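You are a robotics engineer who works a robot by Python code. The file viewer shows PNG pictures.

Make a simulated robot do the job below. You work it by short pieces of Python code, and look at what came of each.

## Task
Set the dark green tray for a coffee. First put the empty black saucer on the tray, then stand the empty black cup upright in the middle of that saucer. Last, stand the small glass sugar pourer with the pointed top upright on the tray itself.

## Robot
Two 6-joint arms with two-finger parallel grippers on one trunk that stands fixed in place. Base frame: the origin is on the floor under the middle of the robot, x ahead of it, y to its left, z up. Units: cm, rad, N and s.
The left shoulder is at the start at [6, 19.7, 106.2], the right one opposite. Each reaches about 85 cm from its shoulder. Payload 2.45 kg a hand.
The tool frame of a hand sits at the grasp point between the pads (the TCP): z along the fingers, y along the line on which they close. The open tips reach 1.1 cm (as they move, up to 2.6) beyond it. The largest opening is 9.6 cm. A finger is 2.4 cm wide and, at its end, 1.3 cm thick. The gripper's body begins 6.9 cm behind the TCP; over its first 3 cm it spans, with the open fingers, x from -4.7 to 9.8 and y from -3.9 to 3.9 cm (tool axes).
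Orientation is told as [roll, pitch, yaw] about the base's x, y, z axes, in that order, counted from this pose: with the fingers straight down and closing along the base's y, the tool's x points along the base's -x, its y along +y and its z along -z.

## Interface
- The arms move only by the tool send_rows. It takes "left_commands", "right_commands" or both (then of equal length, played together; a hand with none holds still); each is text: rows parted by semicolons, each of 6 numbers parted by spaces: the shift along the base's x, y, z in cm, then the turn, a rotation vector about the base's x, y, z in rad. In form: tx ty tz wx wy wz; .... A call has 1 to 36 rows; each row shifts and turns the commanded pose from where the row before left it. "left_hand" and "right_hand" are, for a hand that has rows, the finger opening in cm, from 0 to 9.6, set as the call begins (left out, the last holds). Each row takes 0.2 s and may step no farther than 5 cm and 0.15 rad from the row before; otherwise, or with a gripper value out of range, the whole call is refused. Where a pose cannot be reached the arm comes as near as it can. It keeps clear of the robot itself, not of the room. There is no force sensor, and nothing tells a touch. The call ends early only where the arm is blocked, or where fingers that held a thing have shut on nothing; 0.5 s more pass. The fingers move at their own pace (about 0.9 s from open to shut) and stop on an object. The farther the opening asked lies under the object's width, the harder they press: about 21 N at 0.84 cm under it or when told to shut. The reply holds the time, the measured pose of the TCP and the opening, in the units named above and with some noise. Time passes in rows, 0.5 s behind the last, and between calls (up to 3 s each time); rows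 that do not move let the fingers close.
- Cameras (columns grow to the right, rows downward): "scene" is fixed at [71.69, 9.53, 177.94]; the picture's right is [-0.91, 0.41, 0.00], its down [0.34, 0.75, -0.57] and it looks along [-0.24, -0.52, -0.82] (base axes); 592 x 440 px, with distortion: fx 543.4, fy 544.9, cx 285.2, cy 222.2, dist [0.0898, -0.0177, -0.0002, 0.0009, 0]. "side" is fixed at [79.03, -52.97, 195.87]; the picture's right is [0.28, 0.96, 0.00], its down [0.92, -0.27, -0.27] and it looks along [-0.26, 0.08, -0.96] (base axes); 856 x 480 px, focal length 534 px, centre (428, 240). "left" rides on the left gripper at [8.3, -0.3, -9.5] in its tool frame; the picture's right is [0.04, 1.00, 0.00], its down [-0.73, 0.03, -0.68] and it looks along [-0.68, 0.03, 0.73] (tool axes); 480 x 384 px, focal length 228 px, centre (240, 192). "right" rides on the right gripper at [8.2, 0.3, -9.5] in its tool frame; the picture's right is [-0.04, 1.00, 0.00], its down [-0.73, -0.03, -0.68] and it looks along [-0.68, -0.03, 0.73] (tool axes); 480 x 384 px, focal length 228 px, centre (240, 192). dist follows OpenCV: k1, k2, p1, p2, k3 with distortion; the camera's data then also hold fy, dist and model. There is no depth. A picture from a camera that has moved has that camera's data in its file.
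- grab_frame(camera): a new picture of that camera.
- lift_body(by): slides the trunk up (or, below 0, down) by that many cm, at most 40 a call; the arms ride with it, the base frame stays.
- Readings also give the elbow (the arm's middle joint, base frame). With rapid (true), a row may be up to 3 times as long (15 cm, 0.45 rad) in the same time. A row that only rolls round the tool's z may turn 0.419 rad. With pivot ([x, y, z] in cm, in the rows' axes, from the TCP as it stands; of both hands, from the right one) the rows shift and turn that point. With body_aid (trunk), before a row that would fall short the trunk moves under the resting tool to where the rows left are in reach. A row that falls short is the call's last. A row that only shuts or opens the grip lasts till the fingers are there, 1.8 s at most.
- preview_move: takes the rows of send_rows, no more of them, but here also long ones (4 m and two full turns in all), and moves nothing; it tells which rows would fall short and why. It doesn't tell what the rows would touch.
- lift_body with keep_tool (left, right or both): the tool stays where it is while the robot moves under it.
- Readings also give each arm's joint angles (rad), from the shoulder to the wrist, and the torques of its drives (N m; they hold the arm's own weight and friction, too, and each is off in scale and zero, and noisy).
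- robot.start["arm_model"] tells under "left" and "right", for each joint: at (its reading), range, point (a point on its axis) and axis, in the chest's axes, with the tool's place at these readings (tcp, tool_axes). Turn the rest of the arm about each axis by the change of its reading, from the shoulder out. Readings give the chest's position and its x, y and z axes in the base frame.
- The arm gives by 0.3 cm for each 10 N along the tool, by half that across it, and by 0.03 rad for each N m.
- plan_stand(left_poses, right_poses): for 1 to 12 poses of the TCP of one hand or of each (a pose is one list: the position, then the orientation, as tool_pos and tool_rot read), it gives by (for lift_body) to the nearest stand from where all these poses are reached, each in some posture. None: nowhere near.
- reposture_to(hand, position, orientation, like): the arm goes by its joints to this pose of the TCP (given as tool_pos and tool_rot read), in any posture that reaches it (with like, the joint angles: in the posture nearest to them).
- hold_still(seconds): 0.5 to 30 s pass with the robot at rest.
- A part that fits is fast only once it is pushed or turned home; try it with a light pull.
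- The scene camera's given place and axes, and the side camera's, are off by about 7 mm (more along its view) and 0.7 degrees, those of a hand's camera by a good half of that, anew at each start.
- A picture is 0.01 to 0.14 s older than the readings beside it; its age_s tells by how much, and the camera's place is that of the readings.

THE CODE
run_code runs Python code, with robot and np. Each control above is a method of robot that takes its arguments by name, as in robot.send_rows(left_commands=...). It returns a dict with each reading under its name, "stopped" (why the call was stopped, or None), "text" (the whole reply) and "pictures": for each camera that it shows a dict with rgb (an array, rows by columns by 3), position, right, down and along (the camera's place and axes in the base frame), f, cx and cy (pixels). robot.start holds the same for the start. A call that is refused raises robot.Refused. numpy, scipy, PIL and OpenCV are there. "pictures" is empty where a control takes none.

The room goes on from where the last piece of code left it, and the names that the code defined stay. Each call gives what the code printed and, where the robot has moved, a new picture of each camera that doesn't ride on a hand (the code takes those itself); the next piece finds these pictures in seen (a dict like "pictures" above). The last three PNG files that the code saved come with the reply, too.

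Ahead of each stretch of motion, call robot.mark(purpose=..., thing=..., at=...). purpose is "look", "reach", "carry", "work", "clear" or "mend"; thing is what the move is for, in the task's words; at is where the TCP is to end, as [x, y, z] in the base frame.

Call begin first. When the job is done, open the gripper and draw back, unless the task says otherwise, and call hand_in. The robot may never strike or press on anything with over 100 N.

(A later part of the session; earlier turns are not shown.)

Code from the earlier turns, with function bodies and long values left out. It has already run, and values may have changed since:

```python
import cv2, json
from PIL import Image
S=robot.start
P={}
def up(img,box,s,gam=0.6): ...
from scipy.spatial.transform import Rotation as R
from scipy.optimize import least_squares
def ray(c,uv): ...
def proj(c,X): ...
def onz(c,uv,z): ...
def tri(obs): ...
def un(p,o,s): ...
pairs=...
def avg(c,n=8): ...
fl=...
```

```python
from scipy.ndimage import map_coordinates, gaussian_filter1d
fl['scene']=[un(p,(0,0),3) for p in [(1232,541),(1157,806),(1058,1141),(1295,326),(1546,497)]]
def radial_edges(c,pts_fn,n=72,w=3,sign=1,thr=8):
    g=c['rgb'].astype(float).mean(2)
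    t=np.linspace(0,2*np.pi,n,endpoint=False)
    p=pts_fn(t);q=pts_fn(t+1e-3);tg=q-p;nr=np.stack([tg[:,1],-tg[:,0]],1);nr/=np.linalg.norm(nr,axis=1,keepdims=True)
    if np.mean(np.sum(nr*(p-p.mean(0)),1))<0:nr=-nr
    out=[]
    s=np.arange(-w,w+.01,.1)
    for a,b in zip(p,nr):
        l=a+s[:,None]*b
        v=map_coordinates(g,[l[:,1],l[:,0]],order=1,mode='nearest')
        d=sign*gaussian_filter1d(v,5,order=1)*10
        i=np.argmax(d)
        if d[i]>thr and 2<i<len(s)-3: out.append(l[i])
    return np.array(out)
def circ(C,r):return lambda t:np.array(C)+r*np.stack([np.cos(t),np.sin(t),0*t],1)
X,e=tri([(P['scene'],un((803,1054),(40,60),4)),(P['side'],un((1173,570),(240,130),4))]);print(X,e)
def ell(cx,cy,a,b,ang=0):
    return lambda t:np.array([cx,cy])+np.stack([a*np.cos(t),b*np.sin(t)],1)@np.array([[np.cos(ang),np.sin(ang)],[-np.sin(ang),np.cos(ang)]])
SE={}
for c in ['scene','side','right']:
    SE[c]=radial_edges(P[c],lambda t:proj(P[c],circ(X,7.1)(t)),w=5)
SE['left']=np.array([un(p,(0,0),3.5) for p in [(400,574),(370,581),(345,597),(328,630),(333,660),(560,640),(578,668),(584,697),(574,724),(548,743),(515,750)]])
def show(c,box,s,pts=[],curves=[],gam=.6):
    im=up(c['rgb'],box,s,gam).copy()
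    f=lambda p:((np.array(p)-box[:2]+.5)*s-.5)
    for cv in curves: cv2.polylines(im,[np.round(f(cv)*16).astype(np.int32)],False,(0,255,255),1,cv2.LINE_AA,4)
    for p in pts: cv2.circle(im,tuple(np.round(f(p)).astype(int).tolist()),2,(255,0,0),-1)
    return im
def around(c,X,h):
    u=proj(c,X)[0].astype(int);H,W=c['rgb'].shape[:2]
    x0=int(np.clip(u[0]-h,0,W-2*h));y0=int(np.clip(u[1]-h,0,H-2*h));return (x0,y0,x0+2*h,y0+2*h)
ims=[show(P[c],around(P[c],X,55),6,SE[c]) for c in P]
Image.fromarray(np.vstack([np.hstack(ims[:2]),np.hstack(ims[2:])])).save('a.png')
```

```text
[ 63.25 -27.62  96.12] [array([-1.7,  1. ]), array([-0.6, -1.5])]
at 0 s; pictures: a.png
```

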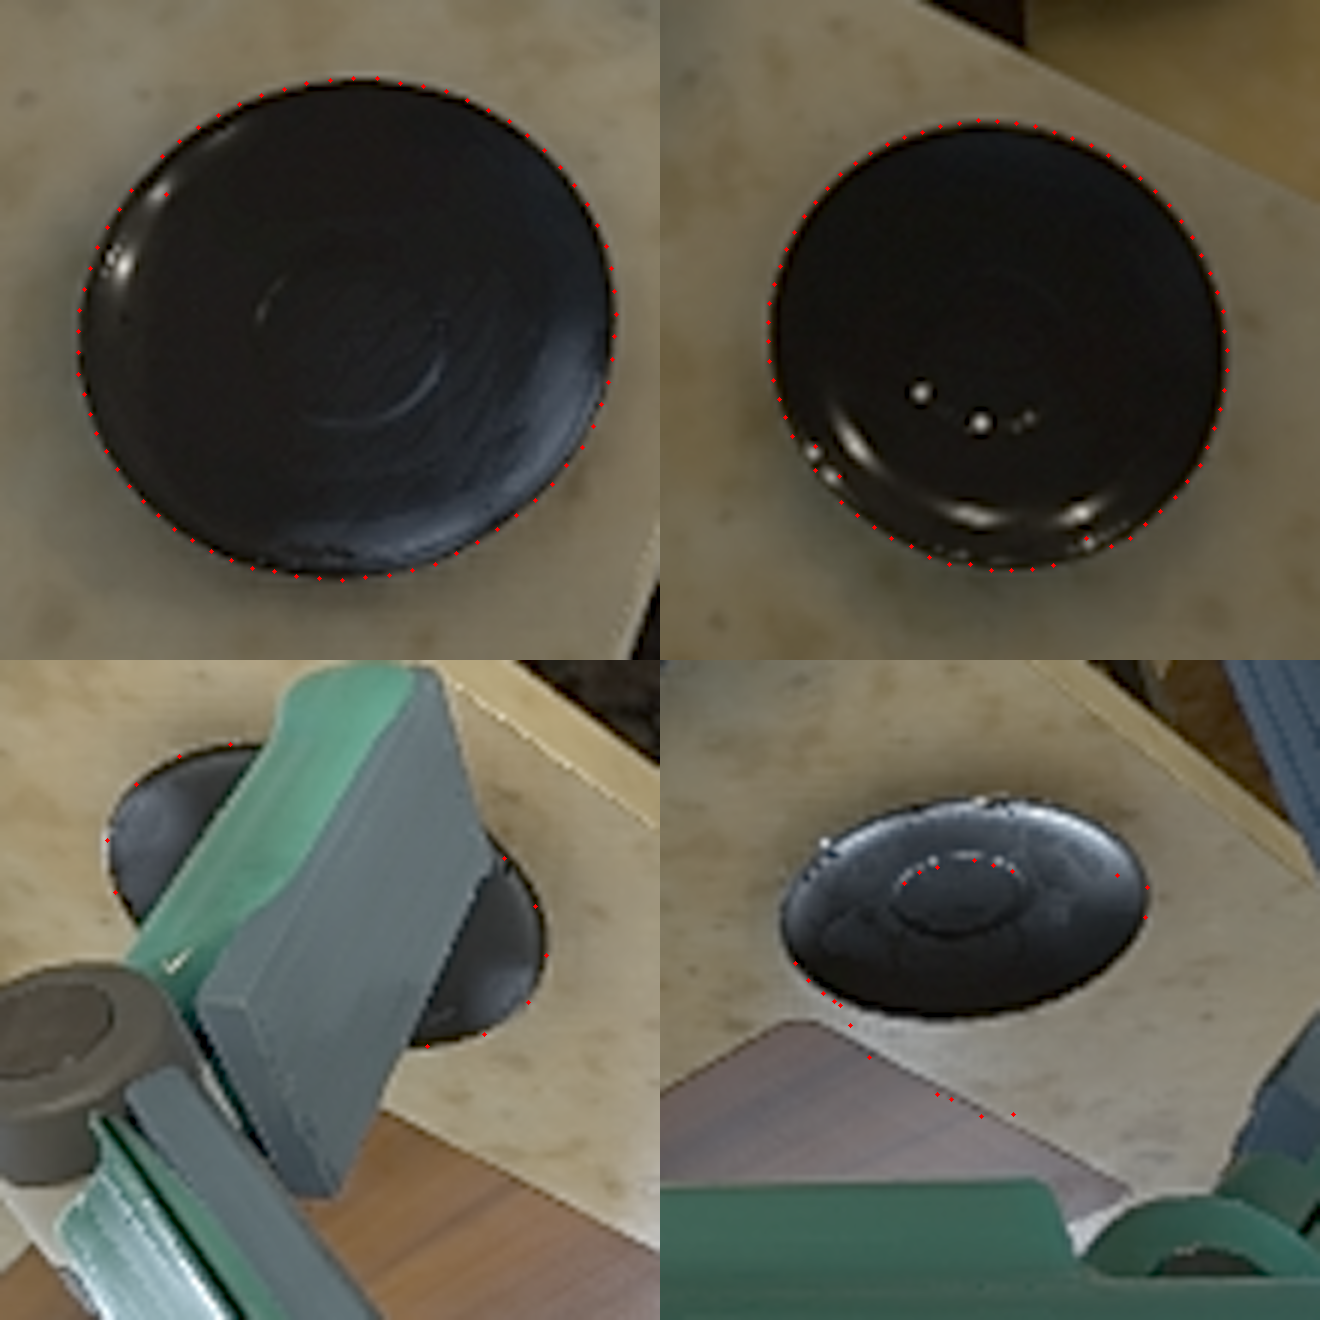

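```python
SE['right']=radial_edges(P['right'],ell(*un((972,821),(0,0),3.5),31,18,-0.08),w=2.5)
tb=[{'scene':un(a,(40,60),4),'side':un(b,(240,130),4)} for a,b in pairs[:8]+[((1215,246),(291,82))]]
for i,p in {3:(202,324),4:(162,389),5:(94,414),8:(125,215),2:(158,486)}.items(): tb[i]['right']=un(p,(0,0),3.5)
edge={'scene':[un(p,(0,0),3) for p in [(1197,257),(1080,565),(978,832),(917,992),(797,1318)]],
'side':[un(p,(0,0),2) for p in [(610,213),(795,306),(1213,515),(1436,626)]],
'right':[un(p,(0,0),3.5) for p in [(188,26),(580,338),(826,536)]],
'left':[un(p,(0,0),3.5) for p in [(5,163),(338,401),(386,435)]]}
la=np.array([31.2,31.9]);lb=np.array([-12.1,43.2]);lo=np.array([56.6,-4.6])
idx={c:np.round(np.linalg.solve(np.stack([la,lb],1),(onz(P[c],fl[c],0)[:,:2]-lo).T).T) for c in fl}
def corr(c,d):
    o=dict(c);Rm=R.from_rotvec(d[3:]).as_matrix();o['position']=c['position']+d[:3]
    for k in ['right','down','along']:o[k]=Rm@c[k]
    return o
names=['scene','side','left','right']
def circres(c,pts,C,r):
    t=np.linspace(0,2*np.pi,361);q=proj(c,circ(C,r)(t))
    D=np.linalg.norm(pts[:,None]-(q[:-1]+q[1:])[None]/2,axis=2);i=D.argmin(1)
    tg=q[i+1]-q[i];tg/=np.linalg.norm(tg,axis=1,keepdims=True);d=pts-q[i]
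    return d[:,0]*tg[:,1]-d[:,1]*tg[:,0]
def res(x,ret=False):
    cs={n:corr(P[n],x[6*i:6*i+6]) for i,n in enumerate(names)}
    h=x[24];lo,la,lb=x[25:27],x[27:29],x[29:31];sc=x[31:35];e0,e1=x[35:37];T=x[37:].reshape(-1,2)
    o={}
    for i,n in enumerate(names):
        k=1 if i<2 else .55
        o['pr'+n]=np.r_[x[6*i:6*i+3]/(.6*k),x[6*i+3:6*i+6]/(np.radians(.55)*k)]
        F=lo+idx[n]@np.stack([la,lb]);o['fl'+n]=(proj(cs[n],np.c_[F,np.zeros(len(F))])-fl[n]).ravel()/.5
        o['sc'+n]=circres(cs[n],SE[n],sc[:3],sc[3])/(.4*np.sqrt(len(SE[n])/6))
        o['tb'+n]=np.array([proj(cs[n],[*T[j],h])[0]-t[n] for j,t in enumerate(tb) if n in t]).ravel()/.6
        q=proj(cs[n],[[e0,-50,h],[e1,-10,h]]);tg=(q[1]-q[0])/np.linalg.norm(q[1]-q[0]);d=np.array(edge[n])-q[0]
        o['ed'+n]=(d[:,0]*tg[1]-d[:,1]*tg[0])/1.
    if ret:return cs,o
    return np.concatenate(list(o.values()))
x0=np.r_[np.zeros(24),93,lo,la,lb,X,7.2,25,65,np.array([onz(P['side'],t['side'],93)[0,:2] for t in tb]).ravel()]
s=least_squares(res,x0,loss='soft_l1',x_scale='jac')
C,o=res(s.x,True)
for k in o: print(k,o[k] if len(o[k])<30 else np.std(o[k]))
print(s.x[24:37]);cov=np.linalg.inv(s.jac.T@s.jac);print(np.sqrt(np.diag(cov))[24:37])
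xb=s.x.copy()
```

```text
prscene [ 0.36 -0.03 -1.51  0.22 -0.14 -0.67]
flscene [ 0.02  0.16 -1.23 -0.35  0.99  1.29  0.63 -0.09 -0.89 -0.81]
scscene 0.4275628499842098
tbscene [-0.37 -0.05  0.12 -0.43  0.89  0.23 -0.04  0.01  0.08  0.07 -0.19  0.4   0.6   0.45  0.38 -0.08  1.4  -0.21]
edscene [1.68 1.23 0.66 0.36 1.08]
prside [-0.53 -0.48 -1.03 -0.96  0.24 -0.38]
flside [-1.1  -0.21  0.    0.33  0.22  0.9  -0.58  1.2   0.83 -1.32 -0.71 -0.06 -0.25 -1.71 -1.2  -3.43  2.14  0.28  1.72  0.7   0.28  0.38]
scside 0.389063115777861
tbside [ 0.04 -0.31  0.27  0.16 -0.   -0.09 -0.08 -0.25 -0.18  0.4  -0.02  0.9  -0.4   0.51 -0.01  0.41 -0.34 -0.76]
edside [-0.47 -0.63 -0.5  -0.21]
prleft [ 0.13  0.75  0.71 -0.27 -1.74  0.12]
flleft [-0.16  0.56  1.42  0.77  0.43  1.06  0.46  1.33 -0.67 -1.65 -1.55 -0.3  -0.   -0.53 -0.74  2.45  0.6  -0.36 -0.6  -0.55  1.39 -0.18 -0.19 -0.89]
scleft [-0.66 -0.44  0.19  0.24  0.37  0.87  0.56 -0.19 -0.55 -0.15  0.92]
tbleft []
edleft [-0.32 -0.3  -0.23]
prright [-0.06 -0.36  0.61  0.61 -1.51  1.22]
flright [ 0.18  0.27  0.51  0.74  0.61  1.    0.22 -1.37 -0.36 -1.34 -0.11  0.98 -0.21  2.19 -1.75 -0.87  1.24  0.67 -1.14 -1.36  0.48 -0.76  0.16  1.38
 -0.55 -0.73]
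scright 0.603448394491761
tbright [-0.35  1.21  0.02  0.13  0.14 -0.29  0.02 -0.98 -0.03  1.32]
edright [ 0.1  -0.55 -1.45]
[ 91.84  57.92  -4.1   31.29  32.21 -12.34  43.44  62.72 -28.34  93.76   7.38  26.56  66.67]
[0.28 0.39 0.38 0.14 0.14 0.17 0.13 0.28 0.28 0.25 0.03 0.42 0.44]
at 0 s; pictures: none, as the robot has not moved
```

```python
H=xb[24];SC=xb[31:35]
print(xb[:24].reshape(4,6)*[1,1,1,57.3,57.3,57.3])
Xc,e=tri([(C['scene'],un((308,676),(40,60),4)),(C['side'],un((788,983),(240,130),4)),(C['left'],un((141,845),(0,0),3.5))]);print('cup rim',Xc,e)
Xp,e=tri([(C['scene'],un((107,146),(40,60),4)),(C['side'],un((110,1195),(240,130),4)),(C['right'],un((248,1085),(0,0),3.5))]);print('pourer top',Xp,e)
ims=[show(C[c],around(C[c],Xc-[0,0,2],45),8,gam=.5) for c in C]
Image.fromarray(np.vstack([np.hstack(ims[:2]),np.hstack(ims[2:])])).save('a.png')
print([around(C[c],Xc-[0,0,2],45) for c in C])
ims=[show(C[c],around(C[c],Xp-[0,0,6],40),8,gam=.7) for c in ['scene','side','right']]
print([around(C[c],Xp-[0,0,6],40) for c in ['scene','side','right']])
Image.fromarray(np.hstack(ims)).save('b.png')
def rrect(p,n=400):
    cx,cy,z,a,b,r,th=p
    def f(t):
        t=np.asarray(t);d=np.stack([np.cos(t),np.sin(t)],1)
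        lo=np.zeros(len(t));hi=lo+40
        for _ in range(45):
            m=(lo+hi)/2;q=np.abs(d*m[:,None])-[a-r,b-r]
            sd=np.linalg.norm(np.maximum(q,0),axis=1)+np.minimum(q.max(1),0)-r
            lo=np.where(sd<0,m,lo);hi=np.where(sd<0,hi,m)
        q=d*lo[:,None];q=q@np.array([[np.cos(th),np.sin(th)],[-np.sin(th),np.cos(th)]])
        return np.c_[q+[cx,cy],np.full(len(t),z)]
    return f
cor=onz(C['side'],[un(p,(240,130),4) for p in [(428,90),(900,297),(748,610),(268,390)]],H+2);print(cor)
u=(cor[1]+cor[2]-cor[0]-cor[3])/2;v=(cor[3]+cor[2]-cor[0]-cor[1])/2
tp=np.r_[cor.mean(0),np.linalg.norm(u)/2,np.linalg.norm(v)/2,2,np.arctan2(u[1],u[0])]
def trayres(p,cs,E):
    o=[]
    for c in E:
        q=onz(cs[c],E[c],p[2])[:,:2]-p[:2];th=p[6]
        q=np.abs(q@np.array([[np.cos(th),-np.sin(th)],[np.sin(th),np.cos(th)]]))-[p[3]-p[5],p[4]-p[5]]
        o.append(np.linalg.norm(np.maximum(q,0),axis=1)+np.minimum(q.max(1),0)-p[5])
    return np.concatenate(o)
TE={c:radial_edges(C[c],lambda t:proj(C[c],rrect(tp)(t)),n=120,w=3) for c in ['scene','side','right','left']}
s=least_squares(trayres,tp,args=(C,TE),loss='cauchy',f_scale=.1);tp=s.x;print(tp,np.degrees(tp[6]))
tt=np.linspace(0,2*np.pi,200)
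ims=[show(C[c],around(C[c],tp[:3],90),3.5,curves=[proj(C[c],rrect(tp)(tt))],gam=.45) for c in ['scene','side','right']]
Image.fromarray(np.hstack(ims)).save('c.png')
```

```text
[[ 0.21 -0.02 -0.9   0.12 -0.08 -0.37]
 [-0.32 -0.29 -0.62 -0.53  0.13 -0.21]
 [ 0.04  0.25  0.23 -0.08 -0.53  0.04]
 [-0.02 -0.12  0.2   0.18 -0.46  0.37]]
cup rim [ 76.22 -52.    97.71] [array([ 0.4, -0.3]), array([-0.6, -0. ]), array([0.8, 0.2])]
pourer top [ 76.57 -80.52 104.61] [array([-0.2, -0.5]), array([-0.1, -0.2]), array([ 0.6, -0.4])]
[(74, 189, 164, 279), (391, 330, 481, 420), (0, 189, 90, 279), (143, 228, 233, 318)]
[(36, 78, 116, 158), (237, 385, 317, 465), (42, 245, 122, 325)]
[[ 27.87 -56.83  93.84]
 [ 45.72 -36.83  93.84]
 [ 58.88 -48.68  93.84]
 [ 41.38 -68.43  93.84]]
[ 43.25 -52.71  93.28  13.52   8.97   2.38   0.85] 48.88955306427221
at 0 s; pictures: a.png, b.png, c.png
```

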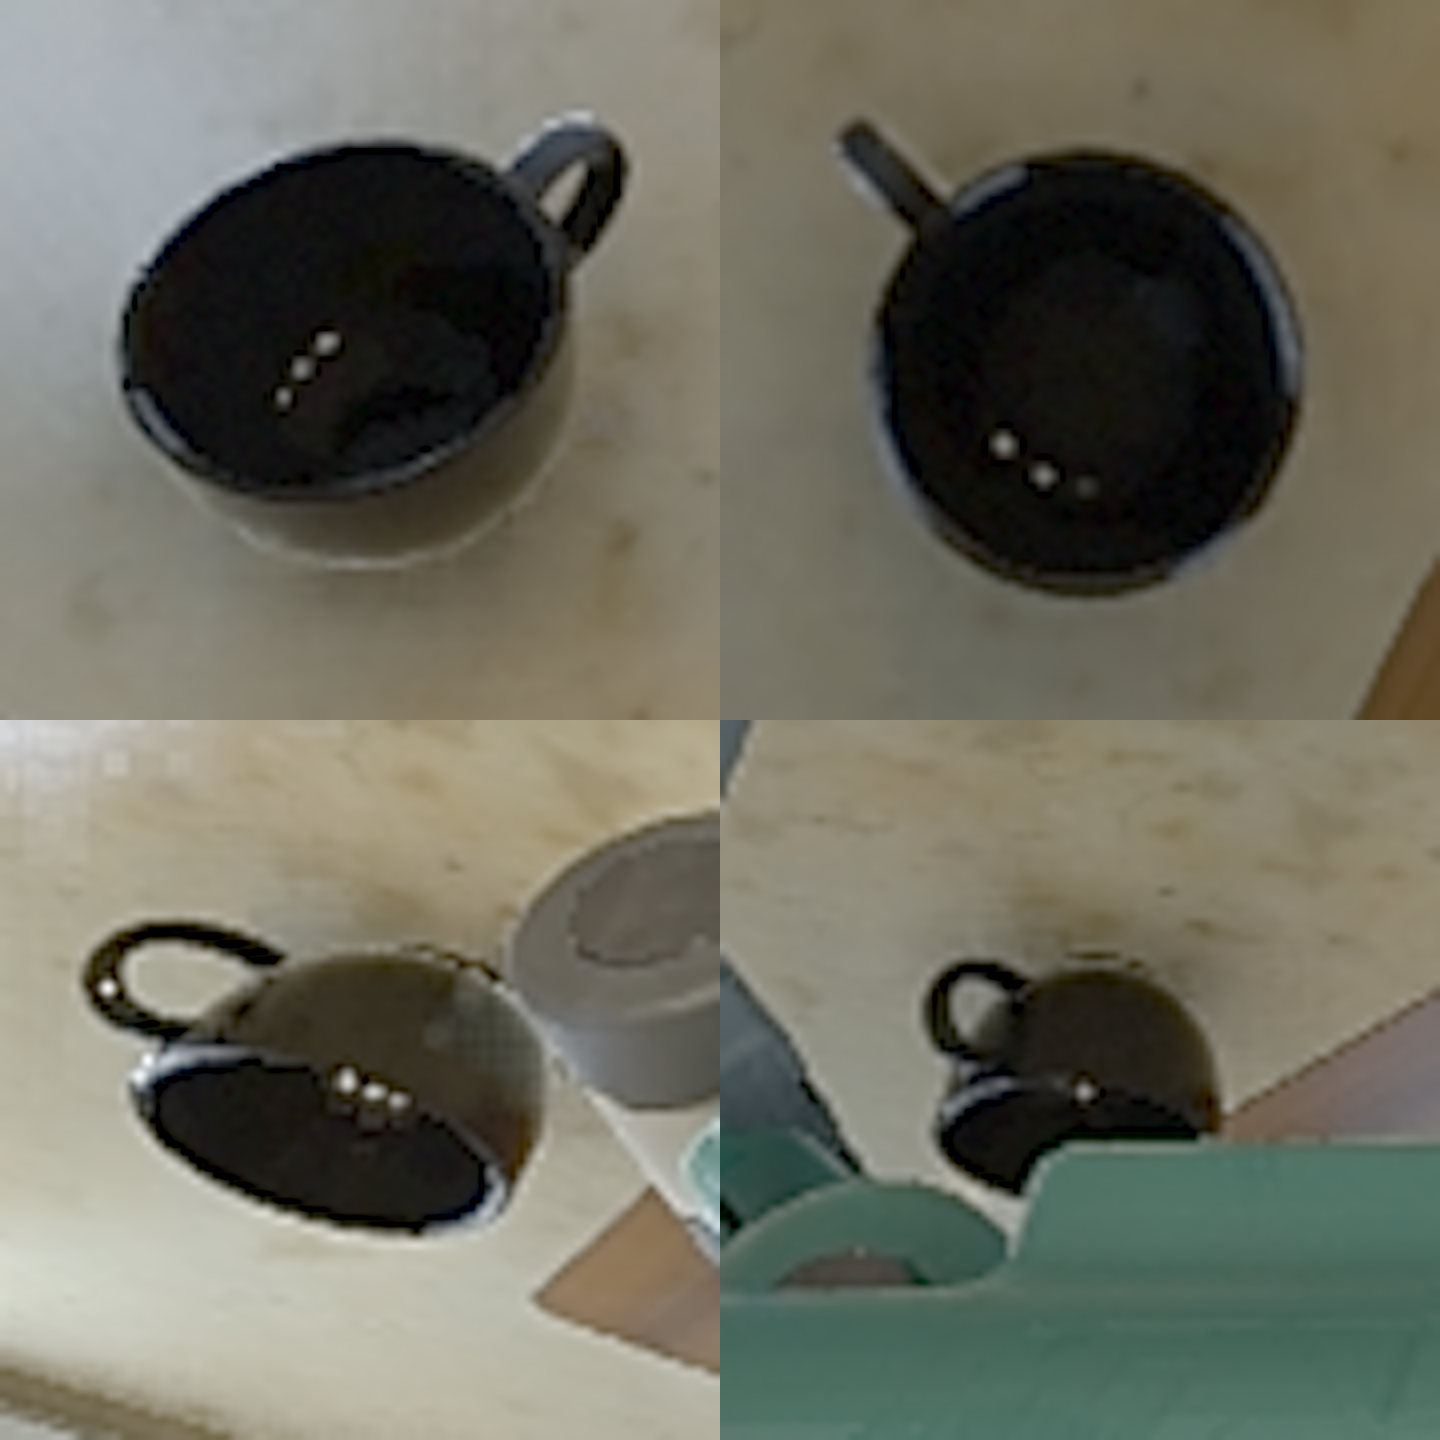

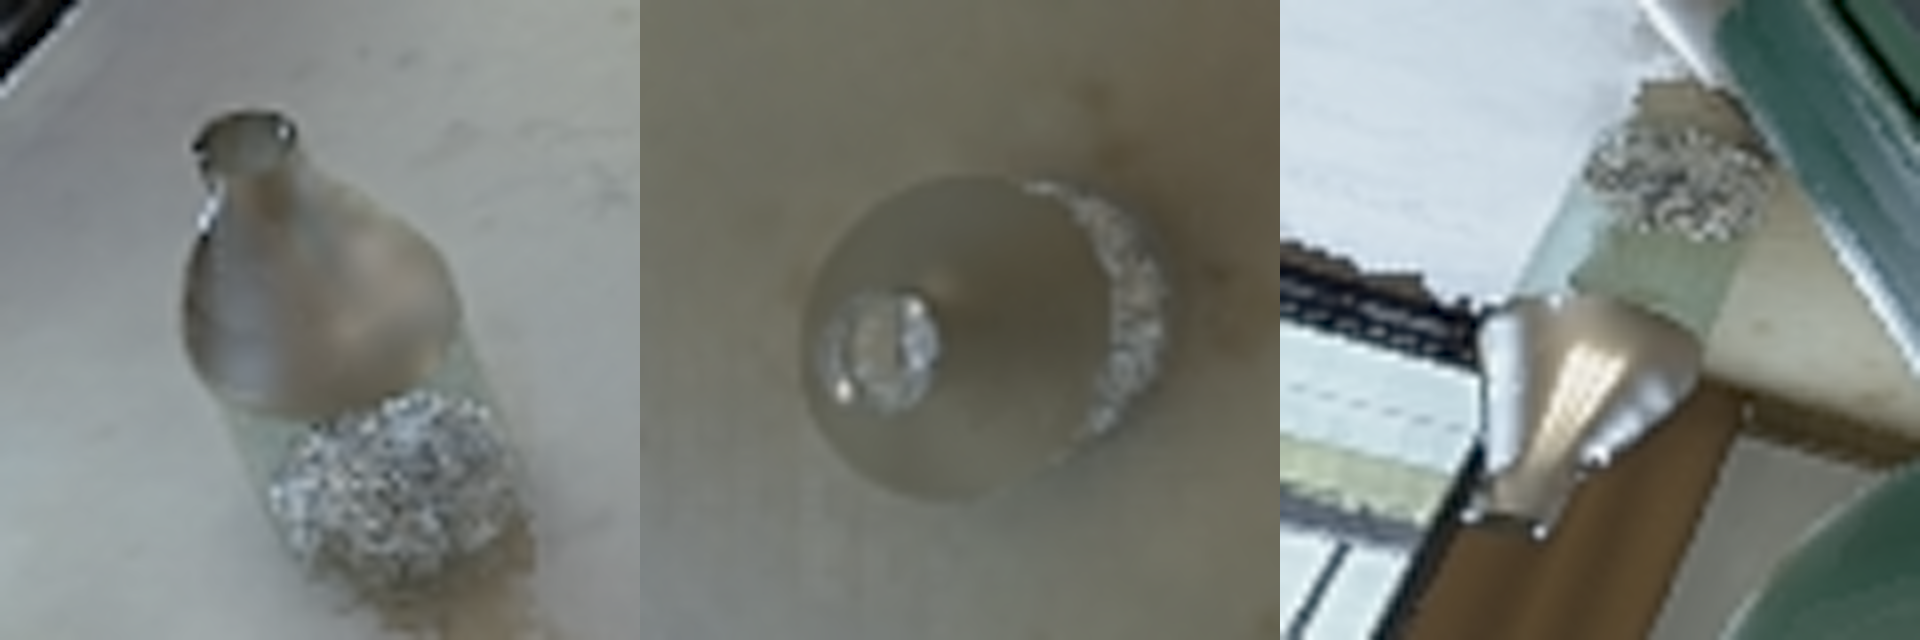

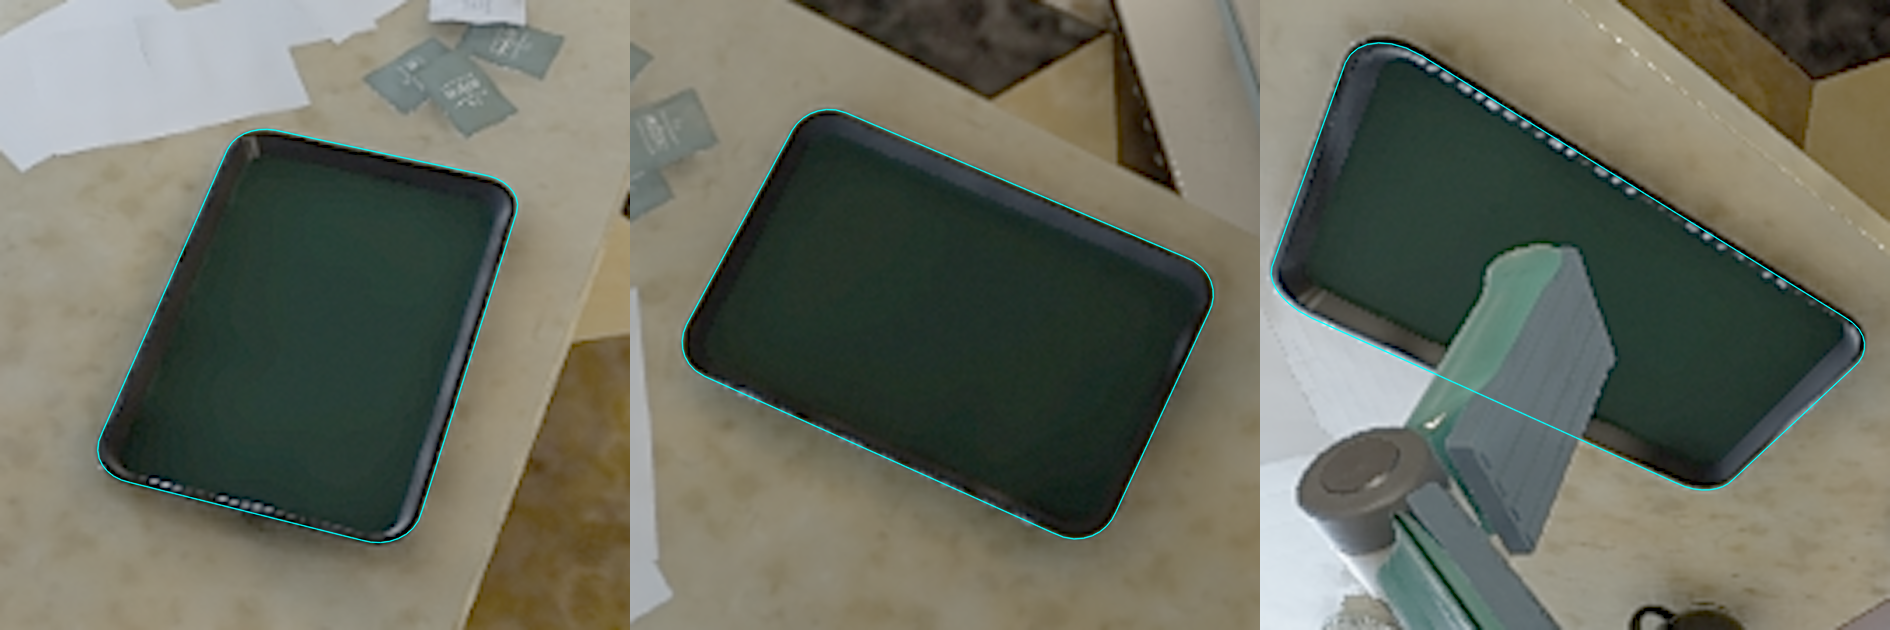

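```python
R0=np.diag([-1.,1,-1])
def rpy2R(r):return R.from_euler('xyz',r).as_matrix()@R0
def R2rpy(M):return R.from_matrix(M@R0.T).as_euler('xyz')
def tool(az,el,roll=0):
    # fingers point to azimuth az, el below the horizontal; roll 0: closing line level, tool x (camera) below/behind
    az,el,roll=np.radians([az,el,roll])
    return R.from_euler('z',az).as_matrix()@R.from_euler('y',-(np.pi/2-el)).as_matrix()@R0@R.from_euler('z',roll).as_matrix()
sh=np.array([6.2,-19.8]);d=Xp[:2]-sh;print(np.linalg.norm(d),np.degrees(np.arctan2(d[1],d[0])));d/=np.linalg.norm(d)
for dist in [78,82,83,84,85,86,88,90,93]:
  for roll in [0,180]:
    p=[*(sh+d*dist),97]
    r=robot.plan_stand(right_poses=[[float(v) for v in [*p,*R2rpy(tool(-40.8,3,roll))]]])
    print(dist,roll,r['text'])
```

```text
92.94443254967366 -40.78826171810863
78 0 by: -10.0
78 180 by: -10.0
82 0 by: None
82 180 by: None
83 0 by: None
83 180 by: None
84 0 by: None
84 180 by: None
85 0 by: None
85 180 by: None
86 0 by: None
86 180 by: None
88 0 by: None
88 180 by: None
90 0 by: None
90 180 by: None
93 0 by: None
93 180 by: None
at 0 s; pictures: scene, side
```

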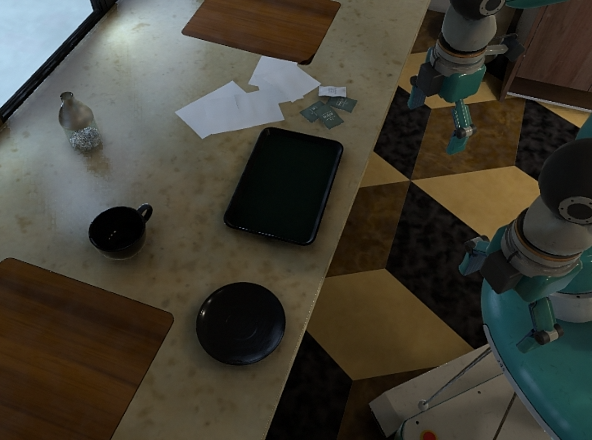

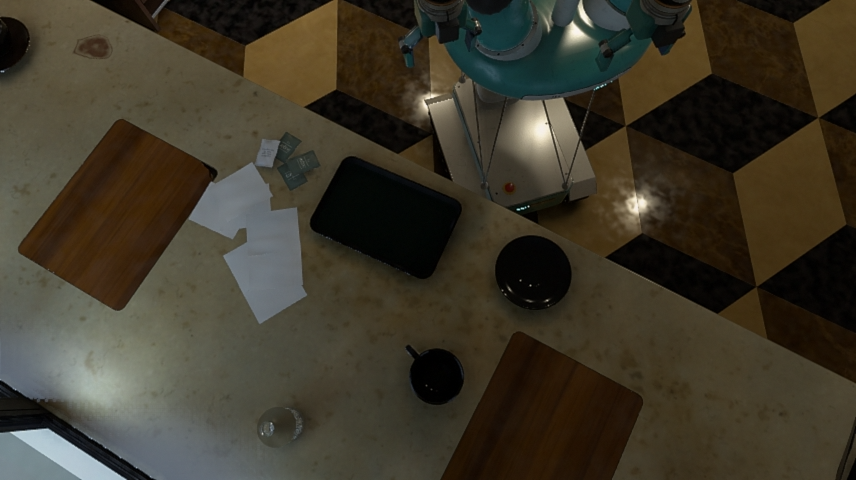

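```python
AM=S['arm_model']
def fk(hand,q,chest=(0.21,-0.07,106.05),allp=False):
    m=AM[hand];M=np.eye(3);t=np.zeros(3);pts=[]
    for a,p,q0,qi in zip(m['axis'],m['point'],m['at'],q):
        a=np.array(a);p=np.array(p);pts.append(M@p+t+chest)
        if np.linalg.norm(a)<.5: continue
        Ri=R.from_rotvec(a/np.linalg.norm(a)*(qi-q0)).as_matrix()
        t=t+M@(p-Ri@p);M=M@Ri
    pos=M@np.array(m['tcp'])+t+chest;Rt=M@np.array(m['tool_axes']).T
    return (pos,Rt,np.array(pts)) if allp else (pos,Rt)
from scipy.optimize import minimize
rg=np.array(AM['right']['range'])
best=minimize(lambda q:-(fk('right',q)[0][:2]-sh)@d,[.7,1.3,0,.2,0,.1,0],bounds=rg);print('max reach',-best.fun,best.x,fk('right',best.x,allp=True))
def rowstr(rows):return '; '.join(' '.join('%.4f'%v for v in r) for r in rows)
p0=np.array(S['right_tool_pos']);M0=rpy2R(S['right_tool_rot'])
for dist,z in [(79,106),(80,106),(81,106),(82,106),(83,106),(84,106),(86,106),(91,98)]:
    M=tool(-40.8,3,0);p=np.r_[sh+d*dist,z]
    r=robot.preview_move(right_commands=rowstr([np.r_[p-p0,R.from_matrix(M@M0.T).as_rotvec()]]))
    print(dist,{k:v for k,v in r.items() if k not in('pictures','text')})
```

```text
max reach 84.54442488468402 [ 0.68  1.24  0.    0.23  0.   -0.12  0.  ] (array([ 70.21, -75.03, 106.2 ]), array([[ 0.17,  0.63,  0.76],
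       [ 0.2 ,  0.73, -0.65],
       [-0.96,  0.27, -0.  ]]), array([[  6.18, -14.36,  91.35],
       [  6.18, -19.79, 106.2 ],
       [ 13.56, -26.52, 107.22],
       [ 31.67, -41.78, 106.2 ],
       [ 38.44, -48.46, 108.52],
       [ 53.43, -60.56, 106.2 ],
       [ 58.73, -65.13, 106.2 ]]))
79 {'stopped': None, 'right hand would fall short': "row 1 (row 1: the arm can't take that pose from this posture; short by 20.1 cm and 0.593 rad; another posture of the arm reaches the last pose; with body_aid the robot looks for a place from which the rows are in reach)"}
80 {'stopped': None, 'right hand would fall short': "row 1 (row 1: the arm can't take that pose from this posture; short by 19.5 cm and 0.559 rad; another posture of the arm reaches the last pose; with body_aid the robot looks for a place from which the rows are in reach)"}
81 {'stopped': None, 'right hand would fall short': "row 1 (row 1: the arm can't take that pose from this posture; short by 19.8 cm and 0.559 rad; another posture of the arm reaches the last pose; with body_aid the robot looks for a place from which the rows are in reach)"}
82 {'stopped': None, 'right hand would fall short': "row 1 (row 1: the arm can't take that pose from this posture; short by 20.1 cm and 0.559 rad; another posture of the arm reaches the last pose; with body_aid the robot looks for a place from which the rows are in reach)"}
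83 {'stopped': None, 'right hand would fall short': "row 1 (row 1: the arm can't take that pose from this posture; short by 20.3 cm and 0.559 rad; another posture of the arm reaches the last pose; with body_aid the robot looks for a place from which the rows are in reach)"}
84 {'stopped': None, 'right hand would fall short': "row 1 (row 1: the arm can't take that pose from this posture; short by 20.3 cm and 0.559 rad; another posture of the arm reaches the last pose; with body_aid the robot looks for a place from which the rows are in reach)"}
86 {'stopped': None, 'right hand would fall short': "row 1 (row 1: the arm can't take that pose from this posture; short by 19.7 cm and 0.524 rad; no clear posture reaches the last pose from here; with body_aid the robot looks for a place from which the rows are in reach)"}
91 {'stopped': None, 'right hand would fall short': "row 1 (row 1: the arm can't take that pose from this posture; short by 24.1 cm and 0.576 rad; no clear posture reaches the last pose from here; with body_aid the robot looks for a place from which the rows are in reach)"}
at 0 s; pictures: scene, side
```

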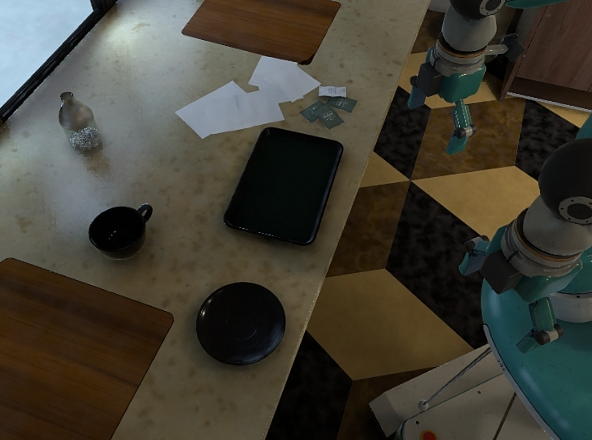

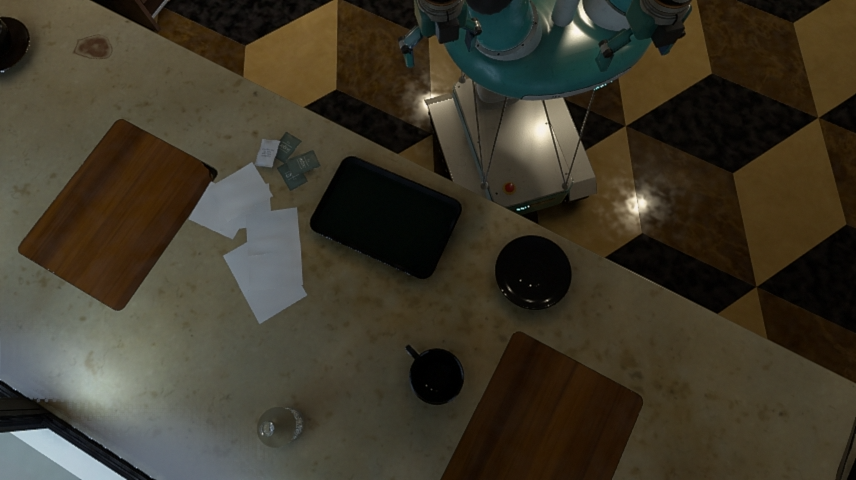

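```python
def tocam_tool(c,p,M):
    o=dict(c);o['position']=M.T@(c['position']-p)
    for k in ['right','down','along']:o[k]=M.T@c[k]
    return o
def onplane(c,uv,ax,v):
    dd=ray(c,uv);return c['position']+dd*((v-c['position'][ax])/dd[:,ax:ax+1])
for cc in (P,C):
    ct=tocam_tool(cc['right'],p0,M0);print(ct['position'])
    U=lambda L:[un(p,(0,0),3.5) for p in L]
    print(onplane(ct,U([(535,546),(575,657),(440,747),(495,848)]),1,-4.8))
    print(onplane(ct,U([(1137,528),(1107,640),(1247,722),(1197,830)]),1,4.8))
print(onplane(ct,U([(522,545),(495,541),(465,550),(448,570),(442,592),(405,655),(367,722),(325,762),(258,790)]),0,1.2))
print(onplane(ct,U([(1150,528),(1175,521),(1205,528),(1226,547),(1232,570),(1272,628),(1312,693),(1358,732),(1427,760)]),0,1.2))
# well ring
b=around(P['right'],X,55);b2=around(P['scene'],X,55)
W={'right':np.array([un(np.array(p)-660,b[:2],6) for p in [(893,900),(915,868),(965,853),(1010,863),(1028,890),(1005,922),(955,935),(912,925)]]),
'scene':np.array([un(p,b2[:2],6) for p in [(260,318),(275,290),(315,420),(360,424),(405,408),(435,375),(443,325)]])}
s=least_squares(lambda x:np.concatenate([circres(C[c],W[c],[SC[0],SC[1],x[0]],x[1]) for c in W]),[92.5,2.5]);print('well',s.x,s.fun)
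Image.fromarray(show(C['right'],(100,140,180,250),10)).save('a.png')
Image.fromarray(show(C['right'],(240,205,320,265),14)).save('b.png')
cr=C['scene']
Image.fromarray(show(cr,(390,0,592,370),4,pts=np.vstack([proj(cr,[P['right']['position'],P['left']['position']])]+[proj(cr,[np.array(S[h+'_tool_pos'])+R0@np.array([sx*1.2,sy*4.8,1.1]) for sx in(-1,1) for sy in(-1,1)]) for h in('left','right')]))).save('c.png')
```

```text
[ 8.22  0.26 -9.46]
[[ 1.38 -4.8   1.05]
 [-0.95 -4.8   1.07]
 [ 1.29 -4.8  -3.07]
 [-0.71 -4.8  -3.11]]
[[ 0.9   4.8   1.74]
 [-1.59  4.8   1.84]
 [ 1.16  4.8  -2.89]
 [-1.04  4.8  -2.84]]
[ 8.24  0.14 -9.66]
[[ 1.34 -4.8   0.72]
 [-1.   -4.8   0.76]
 [ 1.3  -4.8  -3.38]
 [-0.7  -4.8  -3.42]]
[[ 0.81  4.8   1.55]
 [-1.67  4.8   1.59]
 [ 1.08  4.8  -3.09]
 [-1.12  4.8  -3.08]]
[[ 1.2  -5.12  0.98]
 [ 1.2  -5.6   1.12]
 [ 1.2  -6.    0.88]
 [ 1.2  -6.08  0.35]
 [ 1.2  -5.97 -0.2 ]
 [ 1.2  -5.97 -1.6 ]
 [ 1.2  -5.95 -2.84]
 [ 1.2  -6.18 -3.48]
 [ 1.2  -6.77 -3.88]]
[[ 1.2   4.75  0.94]
 [ 1.2   5.19  1.12]
 [ 1.2   5.59  0.9 ]
 [ 1.2   5.72  0.37]
 [ 1.2   5.61 -0.21]
 [ 1.2   5.67 -1.52]
 [ 1.2   5.67 -2.75]
 [ 1.2   5.92 -3.4 ]
 [ 1.2   6.48 -3.84]]
well [92.41  2.64] [ 0.   -0.17 -0.55 -0.81 -0.92 -0.41 -0.05  0.19 -0.11 -0.06  0.39  0.46  0.23  0.18  0.47]
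at 0 s; pictures: a.png, b.png, c.png
```

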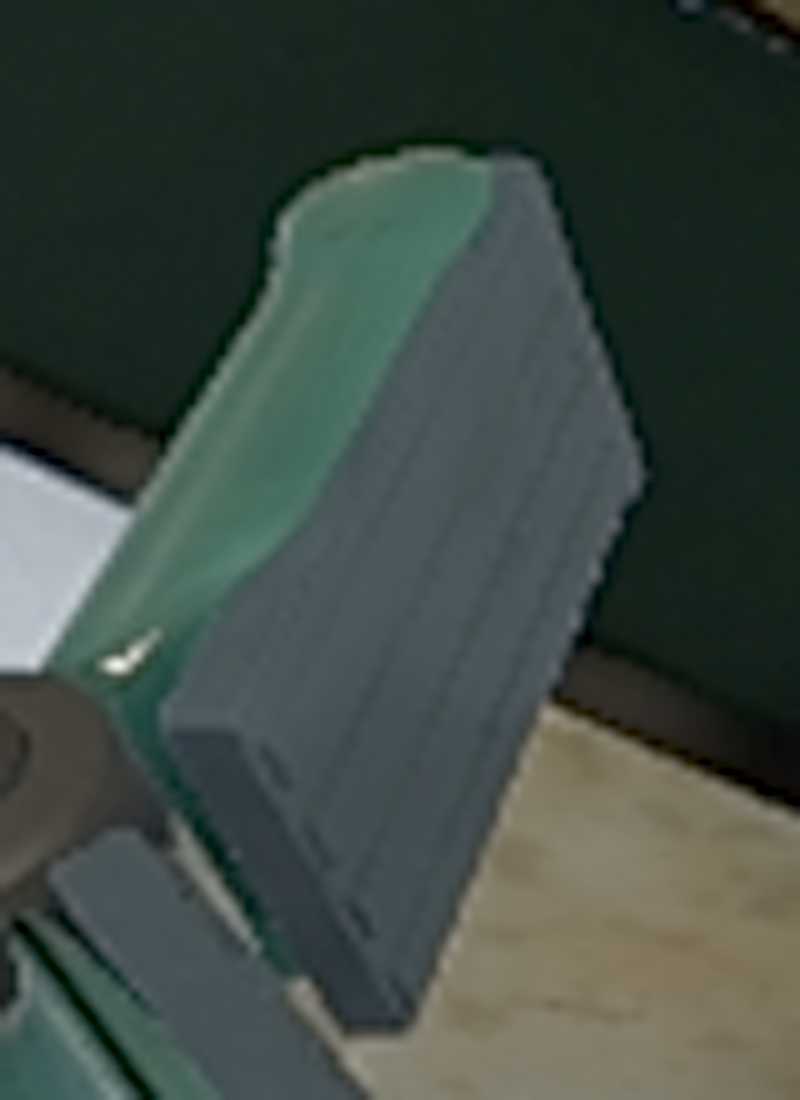

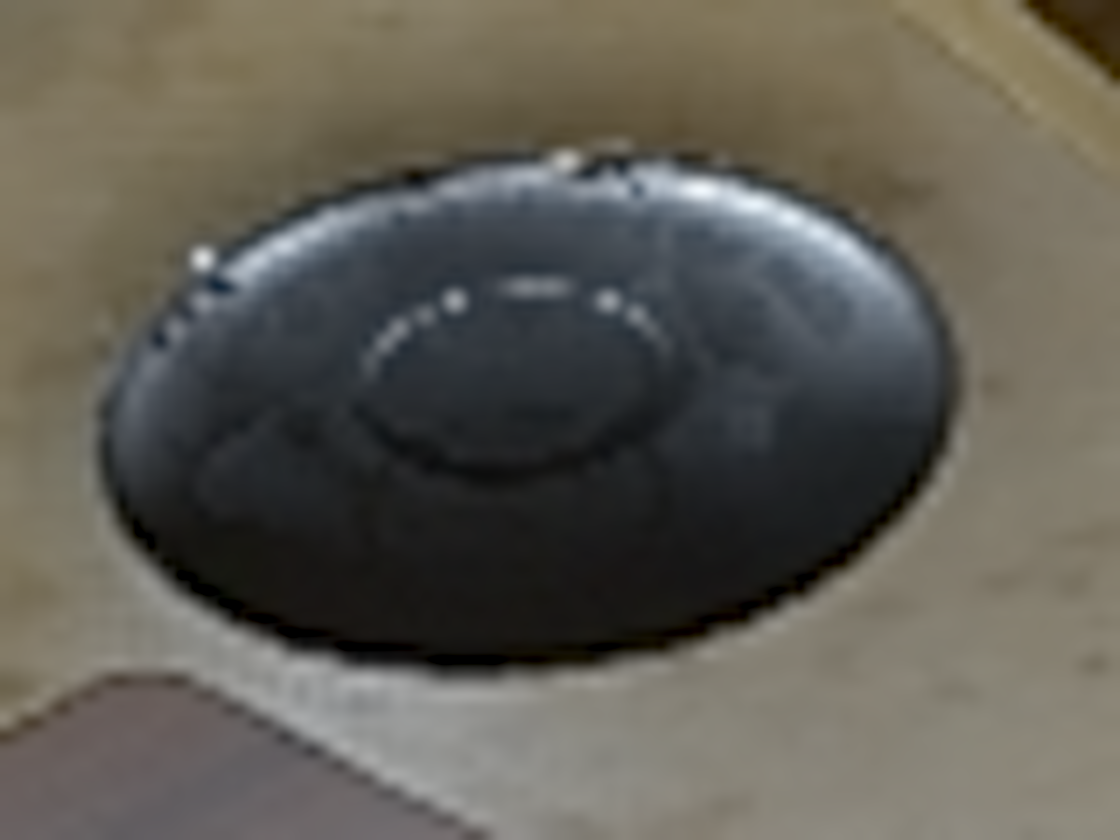

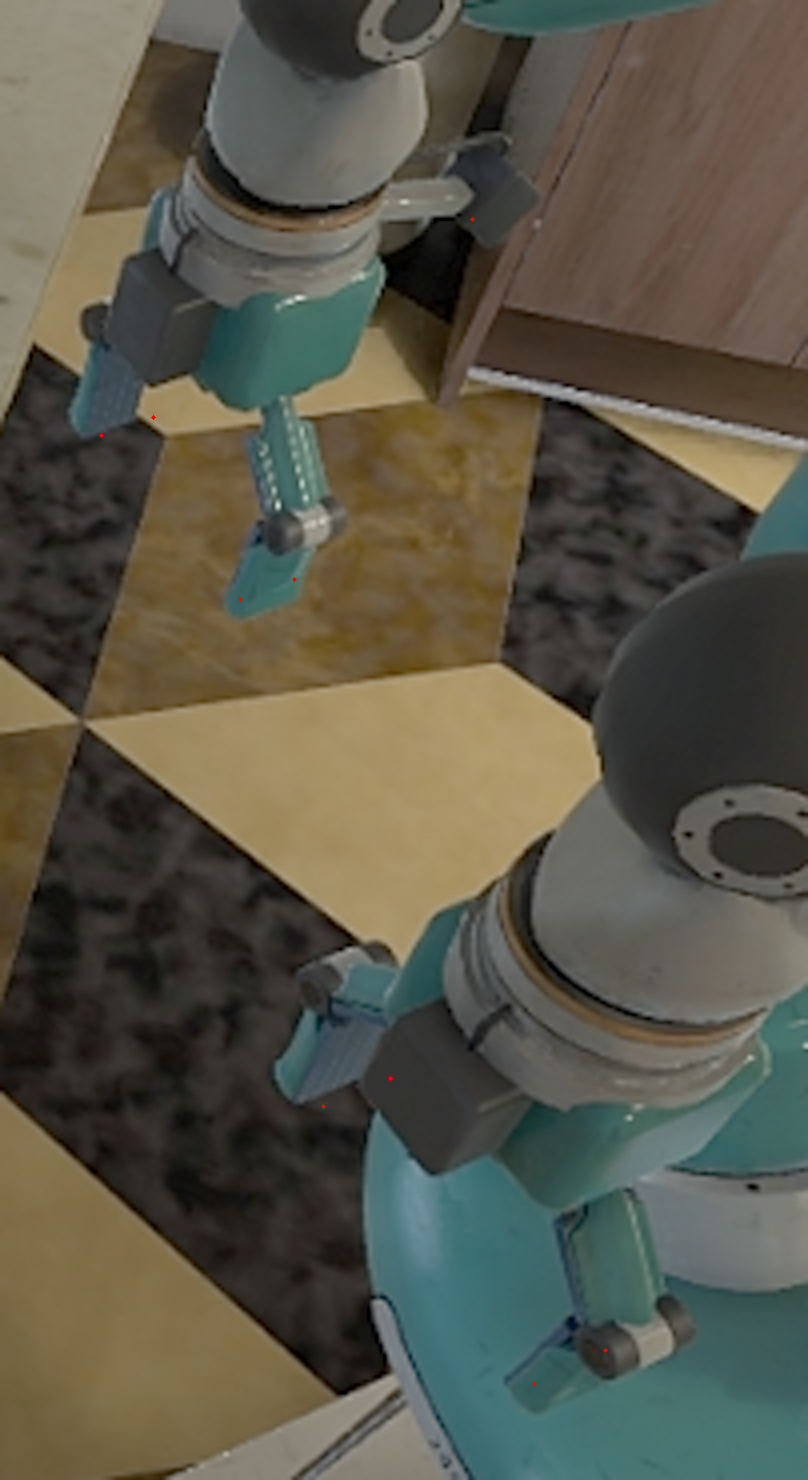

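```python
def tipw(h,sx,sy):return np.array(S[h+'_tool_pos'])+rpy2R(S[h+'_tool_rot'])@np.array([sx*1.2,sy*4.8,1.1])
FT={'scene':[(tipw('right',-1,-1),un((86,435),(390,0),4)),(tipw('right',1,-1),un((137,417),(390,0),4)),(tipw('left',-1,-1),un((299,1105),(390,0),4))],
'right':[(tipw('right',1,-1),un((537,157),(100,140),10)),(tipw('right',-1,-1),un((648,478),(100,140),10)),(tipw('right',1,1),un((1136,528),(0,0),3.5)),(tipw('right',-1,1),un((1106,640),(0,0),3.5))],
'left':[(tipw('left',1,-1),un((521,532),(0,0),3.5)),(tipw('left',-1,-1),un((555,642),(0,0),3.5)),(tipw('left',1,1),un((1121,552),(0,0),3.5)),(tipw('left',-1,1),un((1084,660),(0,0),3.5))]}
def res2(x,ret=False):
    cs,o=res(x,True)
    for n in FT:o['ft'+n]=np.array([proj(cs[n],X_)[0]-u for X_,u in FT[n]]).ravel()/(1.0)
    if ret:return cs,o
    return np.concatenate(list(o.values()))
s=least_squares(res2,xb,loss='soft_l1',x_scale='jac')
C,o=res2(s.x,True)
for k in o: print(k,o[k] if len(o[k])<12 else np.std(o[k]))
print(s.x[24:37]);cov=np.linalg.inv(s.jac.T@s.jac);print(np.sqrt(np.diag(cov))[24:37])
xb=s.x.copy();H=xb[24];SC=xb[31:35]
print(xb[:24].reshape(4,6)*[1,1,1,57.3,57.3,57.3])
tp=least_squares(trayres,tp,args=(C,TE),loss='cauchy',f_scale=.1).x;print('tray',tp)
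Xc,e=tri([(C['scene'],un((308,676),(40,60),4)),(C['side'],un((788,983),(240,130),4)),(C['left'],un((141,845),(0,0),3.5))]);print('cup rim',Xc,e)
Xp,e=tri([(C['scene'],un((107,146),(40,60),4)),(C['side'],un((110,1195),(240,130),4)),(C['right'],un((248,1085),(0,0),3.5))]);print('pourer top',Xp,e)
cr=C['side']
Image.fromarray(show(cr,(380,0,700,90),5,pts=np.vstack([proj(cr,[tipw(h,sx,sy) for sx in(-1,1) for sy in(-1,1)]) for h in('left','right')]))).save('c.png')
ims=[show(C[c],around(C[c],Xp-[0,0,6],40),8,gam=.7,curves=[proj(C[c],circ([Xp[0],Xp[1],z],r)(tt)) for z,r in[(H,3.5),(H+7.6,3.6),(Xp[2],1.2)]]) for c in ['scene','side','right']]
Image.fromarray(np.hstack(ims)).save('b.png')
ims=[show(C[c],around(C[c],Xc-[0,0,2],45),8,gam=.5,curves=[proj(C[c],circ([Xc[0],Xc[1],z],r)(tt)) for z,r in[(H,2.4),(Xc[2],4.95),(H+2.5,4.4)]]) for c in C]
Image.fromarray(np.vstack([np.hstack(ims[:2]),np.hstack(ims[2:])])).save('a.png')
```

```text
prscene [-0.24  0.44 -1.09  0.28 -0.19 -0.71]
flscene [ 0.14  0.13 -0.92 -0.27  1.55  1.47  0.6  -0.25 -0.69 -0.79]
scscene 0.43063063181256733
tbscene 0.38309370682223376
edscene [2.12 1.57 0.91 0.56 1.18]
prside [-1.06 -0.2  -1.06 -0.82  0.31 -0.44]
flside 1.153818264265397
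scside 0.39503811397679306
tbside 0.32983759100321874
edside [-0.34 -0.6  -0.68 -0.5 ]
prleft [-0.68  1.36  1.39 -0.01 -1.45  0.19]
flleft 0.946818954113016
scleft [-0.4  -0.25  0.27  0.17  0.25  1.16  0.76 -0.11 -0.6  -0.26  0.79]
tbleft []
edleft [-0.15 -0.17 -0.1 ]
prright [-0.52  0.1   1.03  0.95 -1.11  1.34]
flright 0.9788487366368787
scright 0.608130621301461
tbright [-0.51  1.38  0.07 -0.06  0.09 -0.38 -0.12 -1.02 -0.    1.02]
edright [-0.19 -0.76 -1.62]
ftscene [0.54 0.39 0.74 0.34 1.61 0.13]
ftright [ 0.21  0.25  0.03 -0.37 -0.5  -0.07 -0.23  0.38]
ftleft [ 0.23 -0.56 -0.6   0.58  0.13 -0.1   0.09  0.32]
[ 92.08  57.52  -3.66  31.3   32.24 -12.35  43.53  62.38 -28.06  93.9    7.37  25.97  66.04]
[0.12 0.28 0.25 0.1  0.1  0.13 0.09 0.12 0.12 0.1  0.03 0.17 0.26]
[[-0.14  0.26 -0.65  0.15 -0.1  -0.39]
 [-0.63 -0.12 -0.64 -0.45  0.17 -0.24]
 [-0.22  0.45  0.46 -0.   -0.44  0.06]
 [-0.17  0.03  0.34  0.29 -0.33  0.4 ]]
tray [ 42.92 -52.39  93.44  13.5    8.97   2.39   0.85]
cup rim [ 75.87 -51.71  97.86] [array([ 0.6, -0.2]), array([-0.6,  0.1]), array([0.7, 0.3])]
pourer top [ 76.21 -80.2  104.69] [array([ 0., -0.]), array([-0.2, -0. ]), array([ 0.2, -0.1])]
at 0 s; pictures: c.png, b.png, a.png
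```

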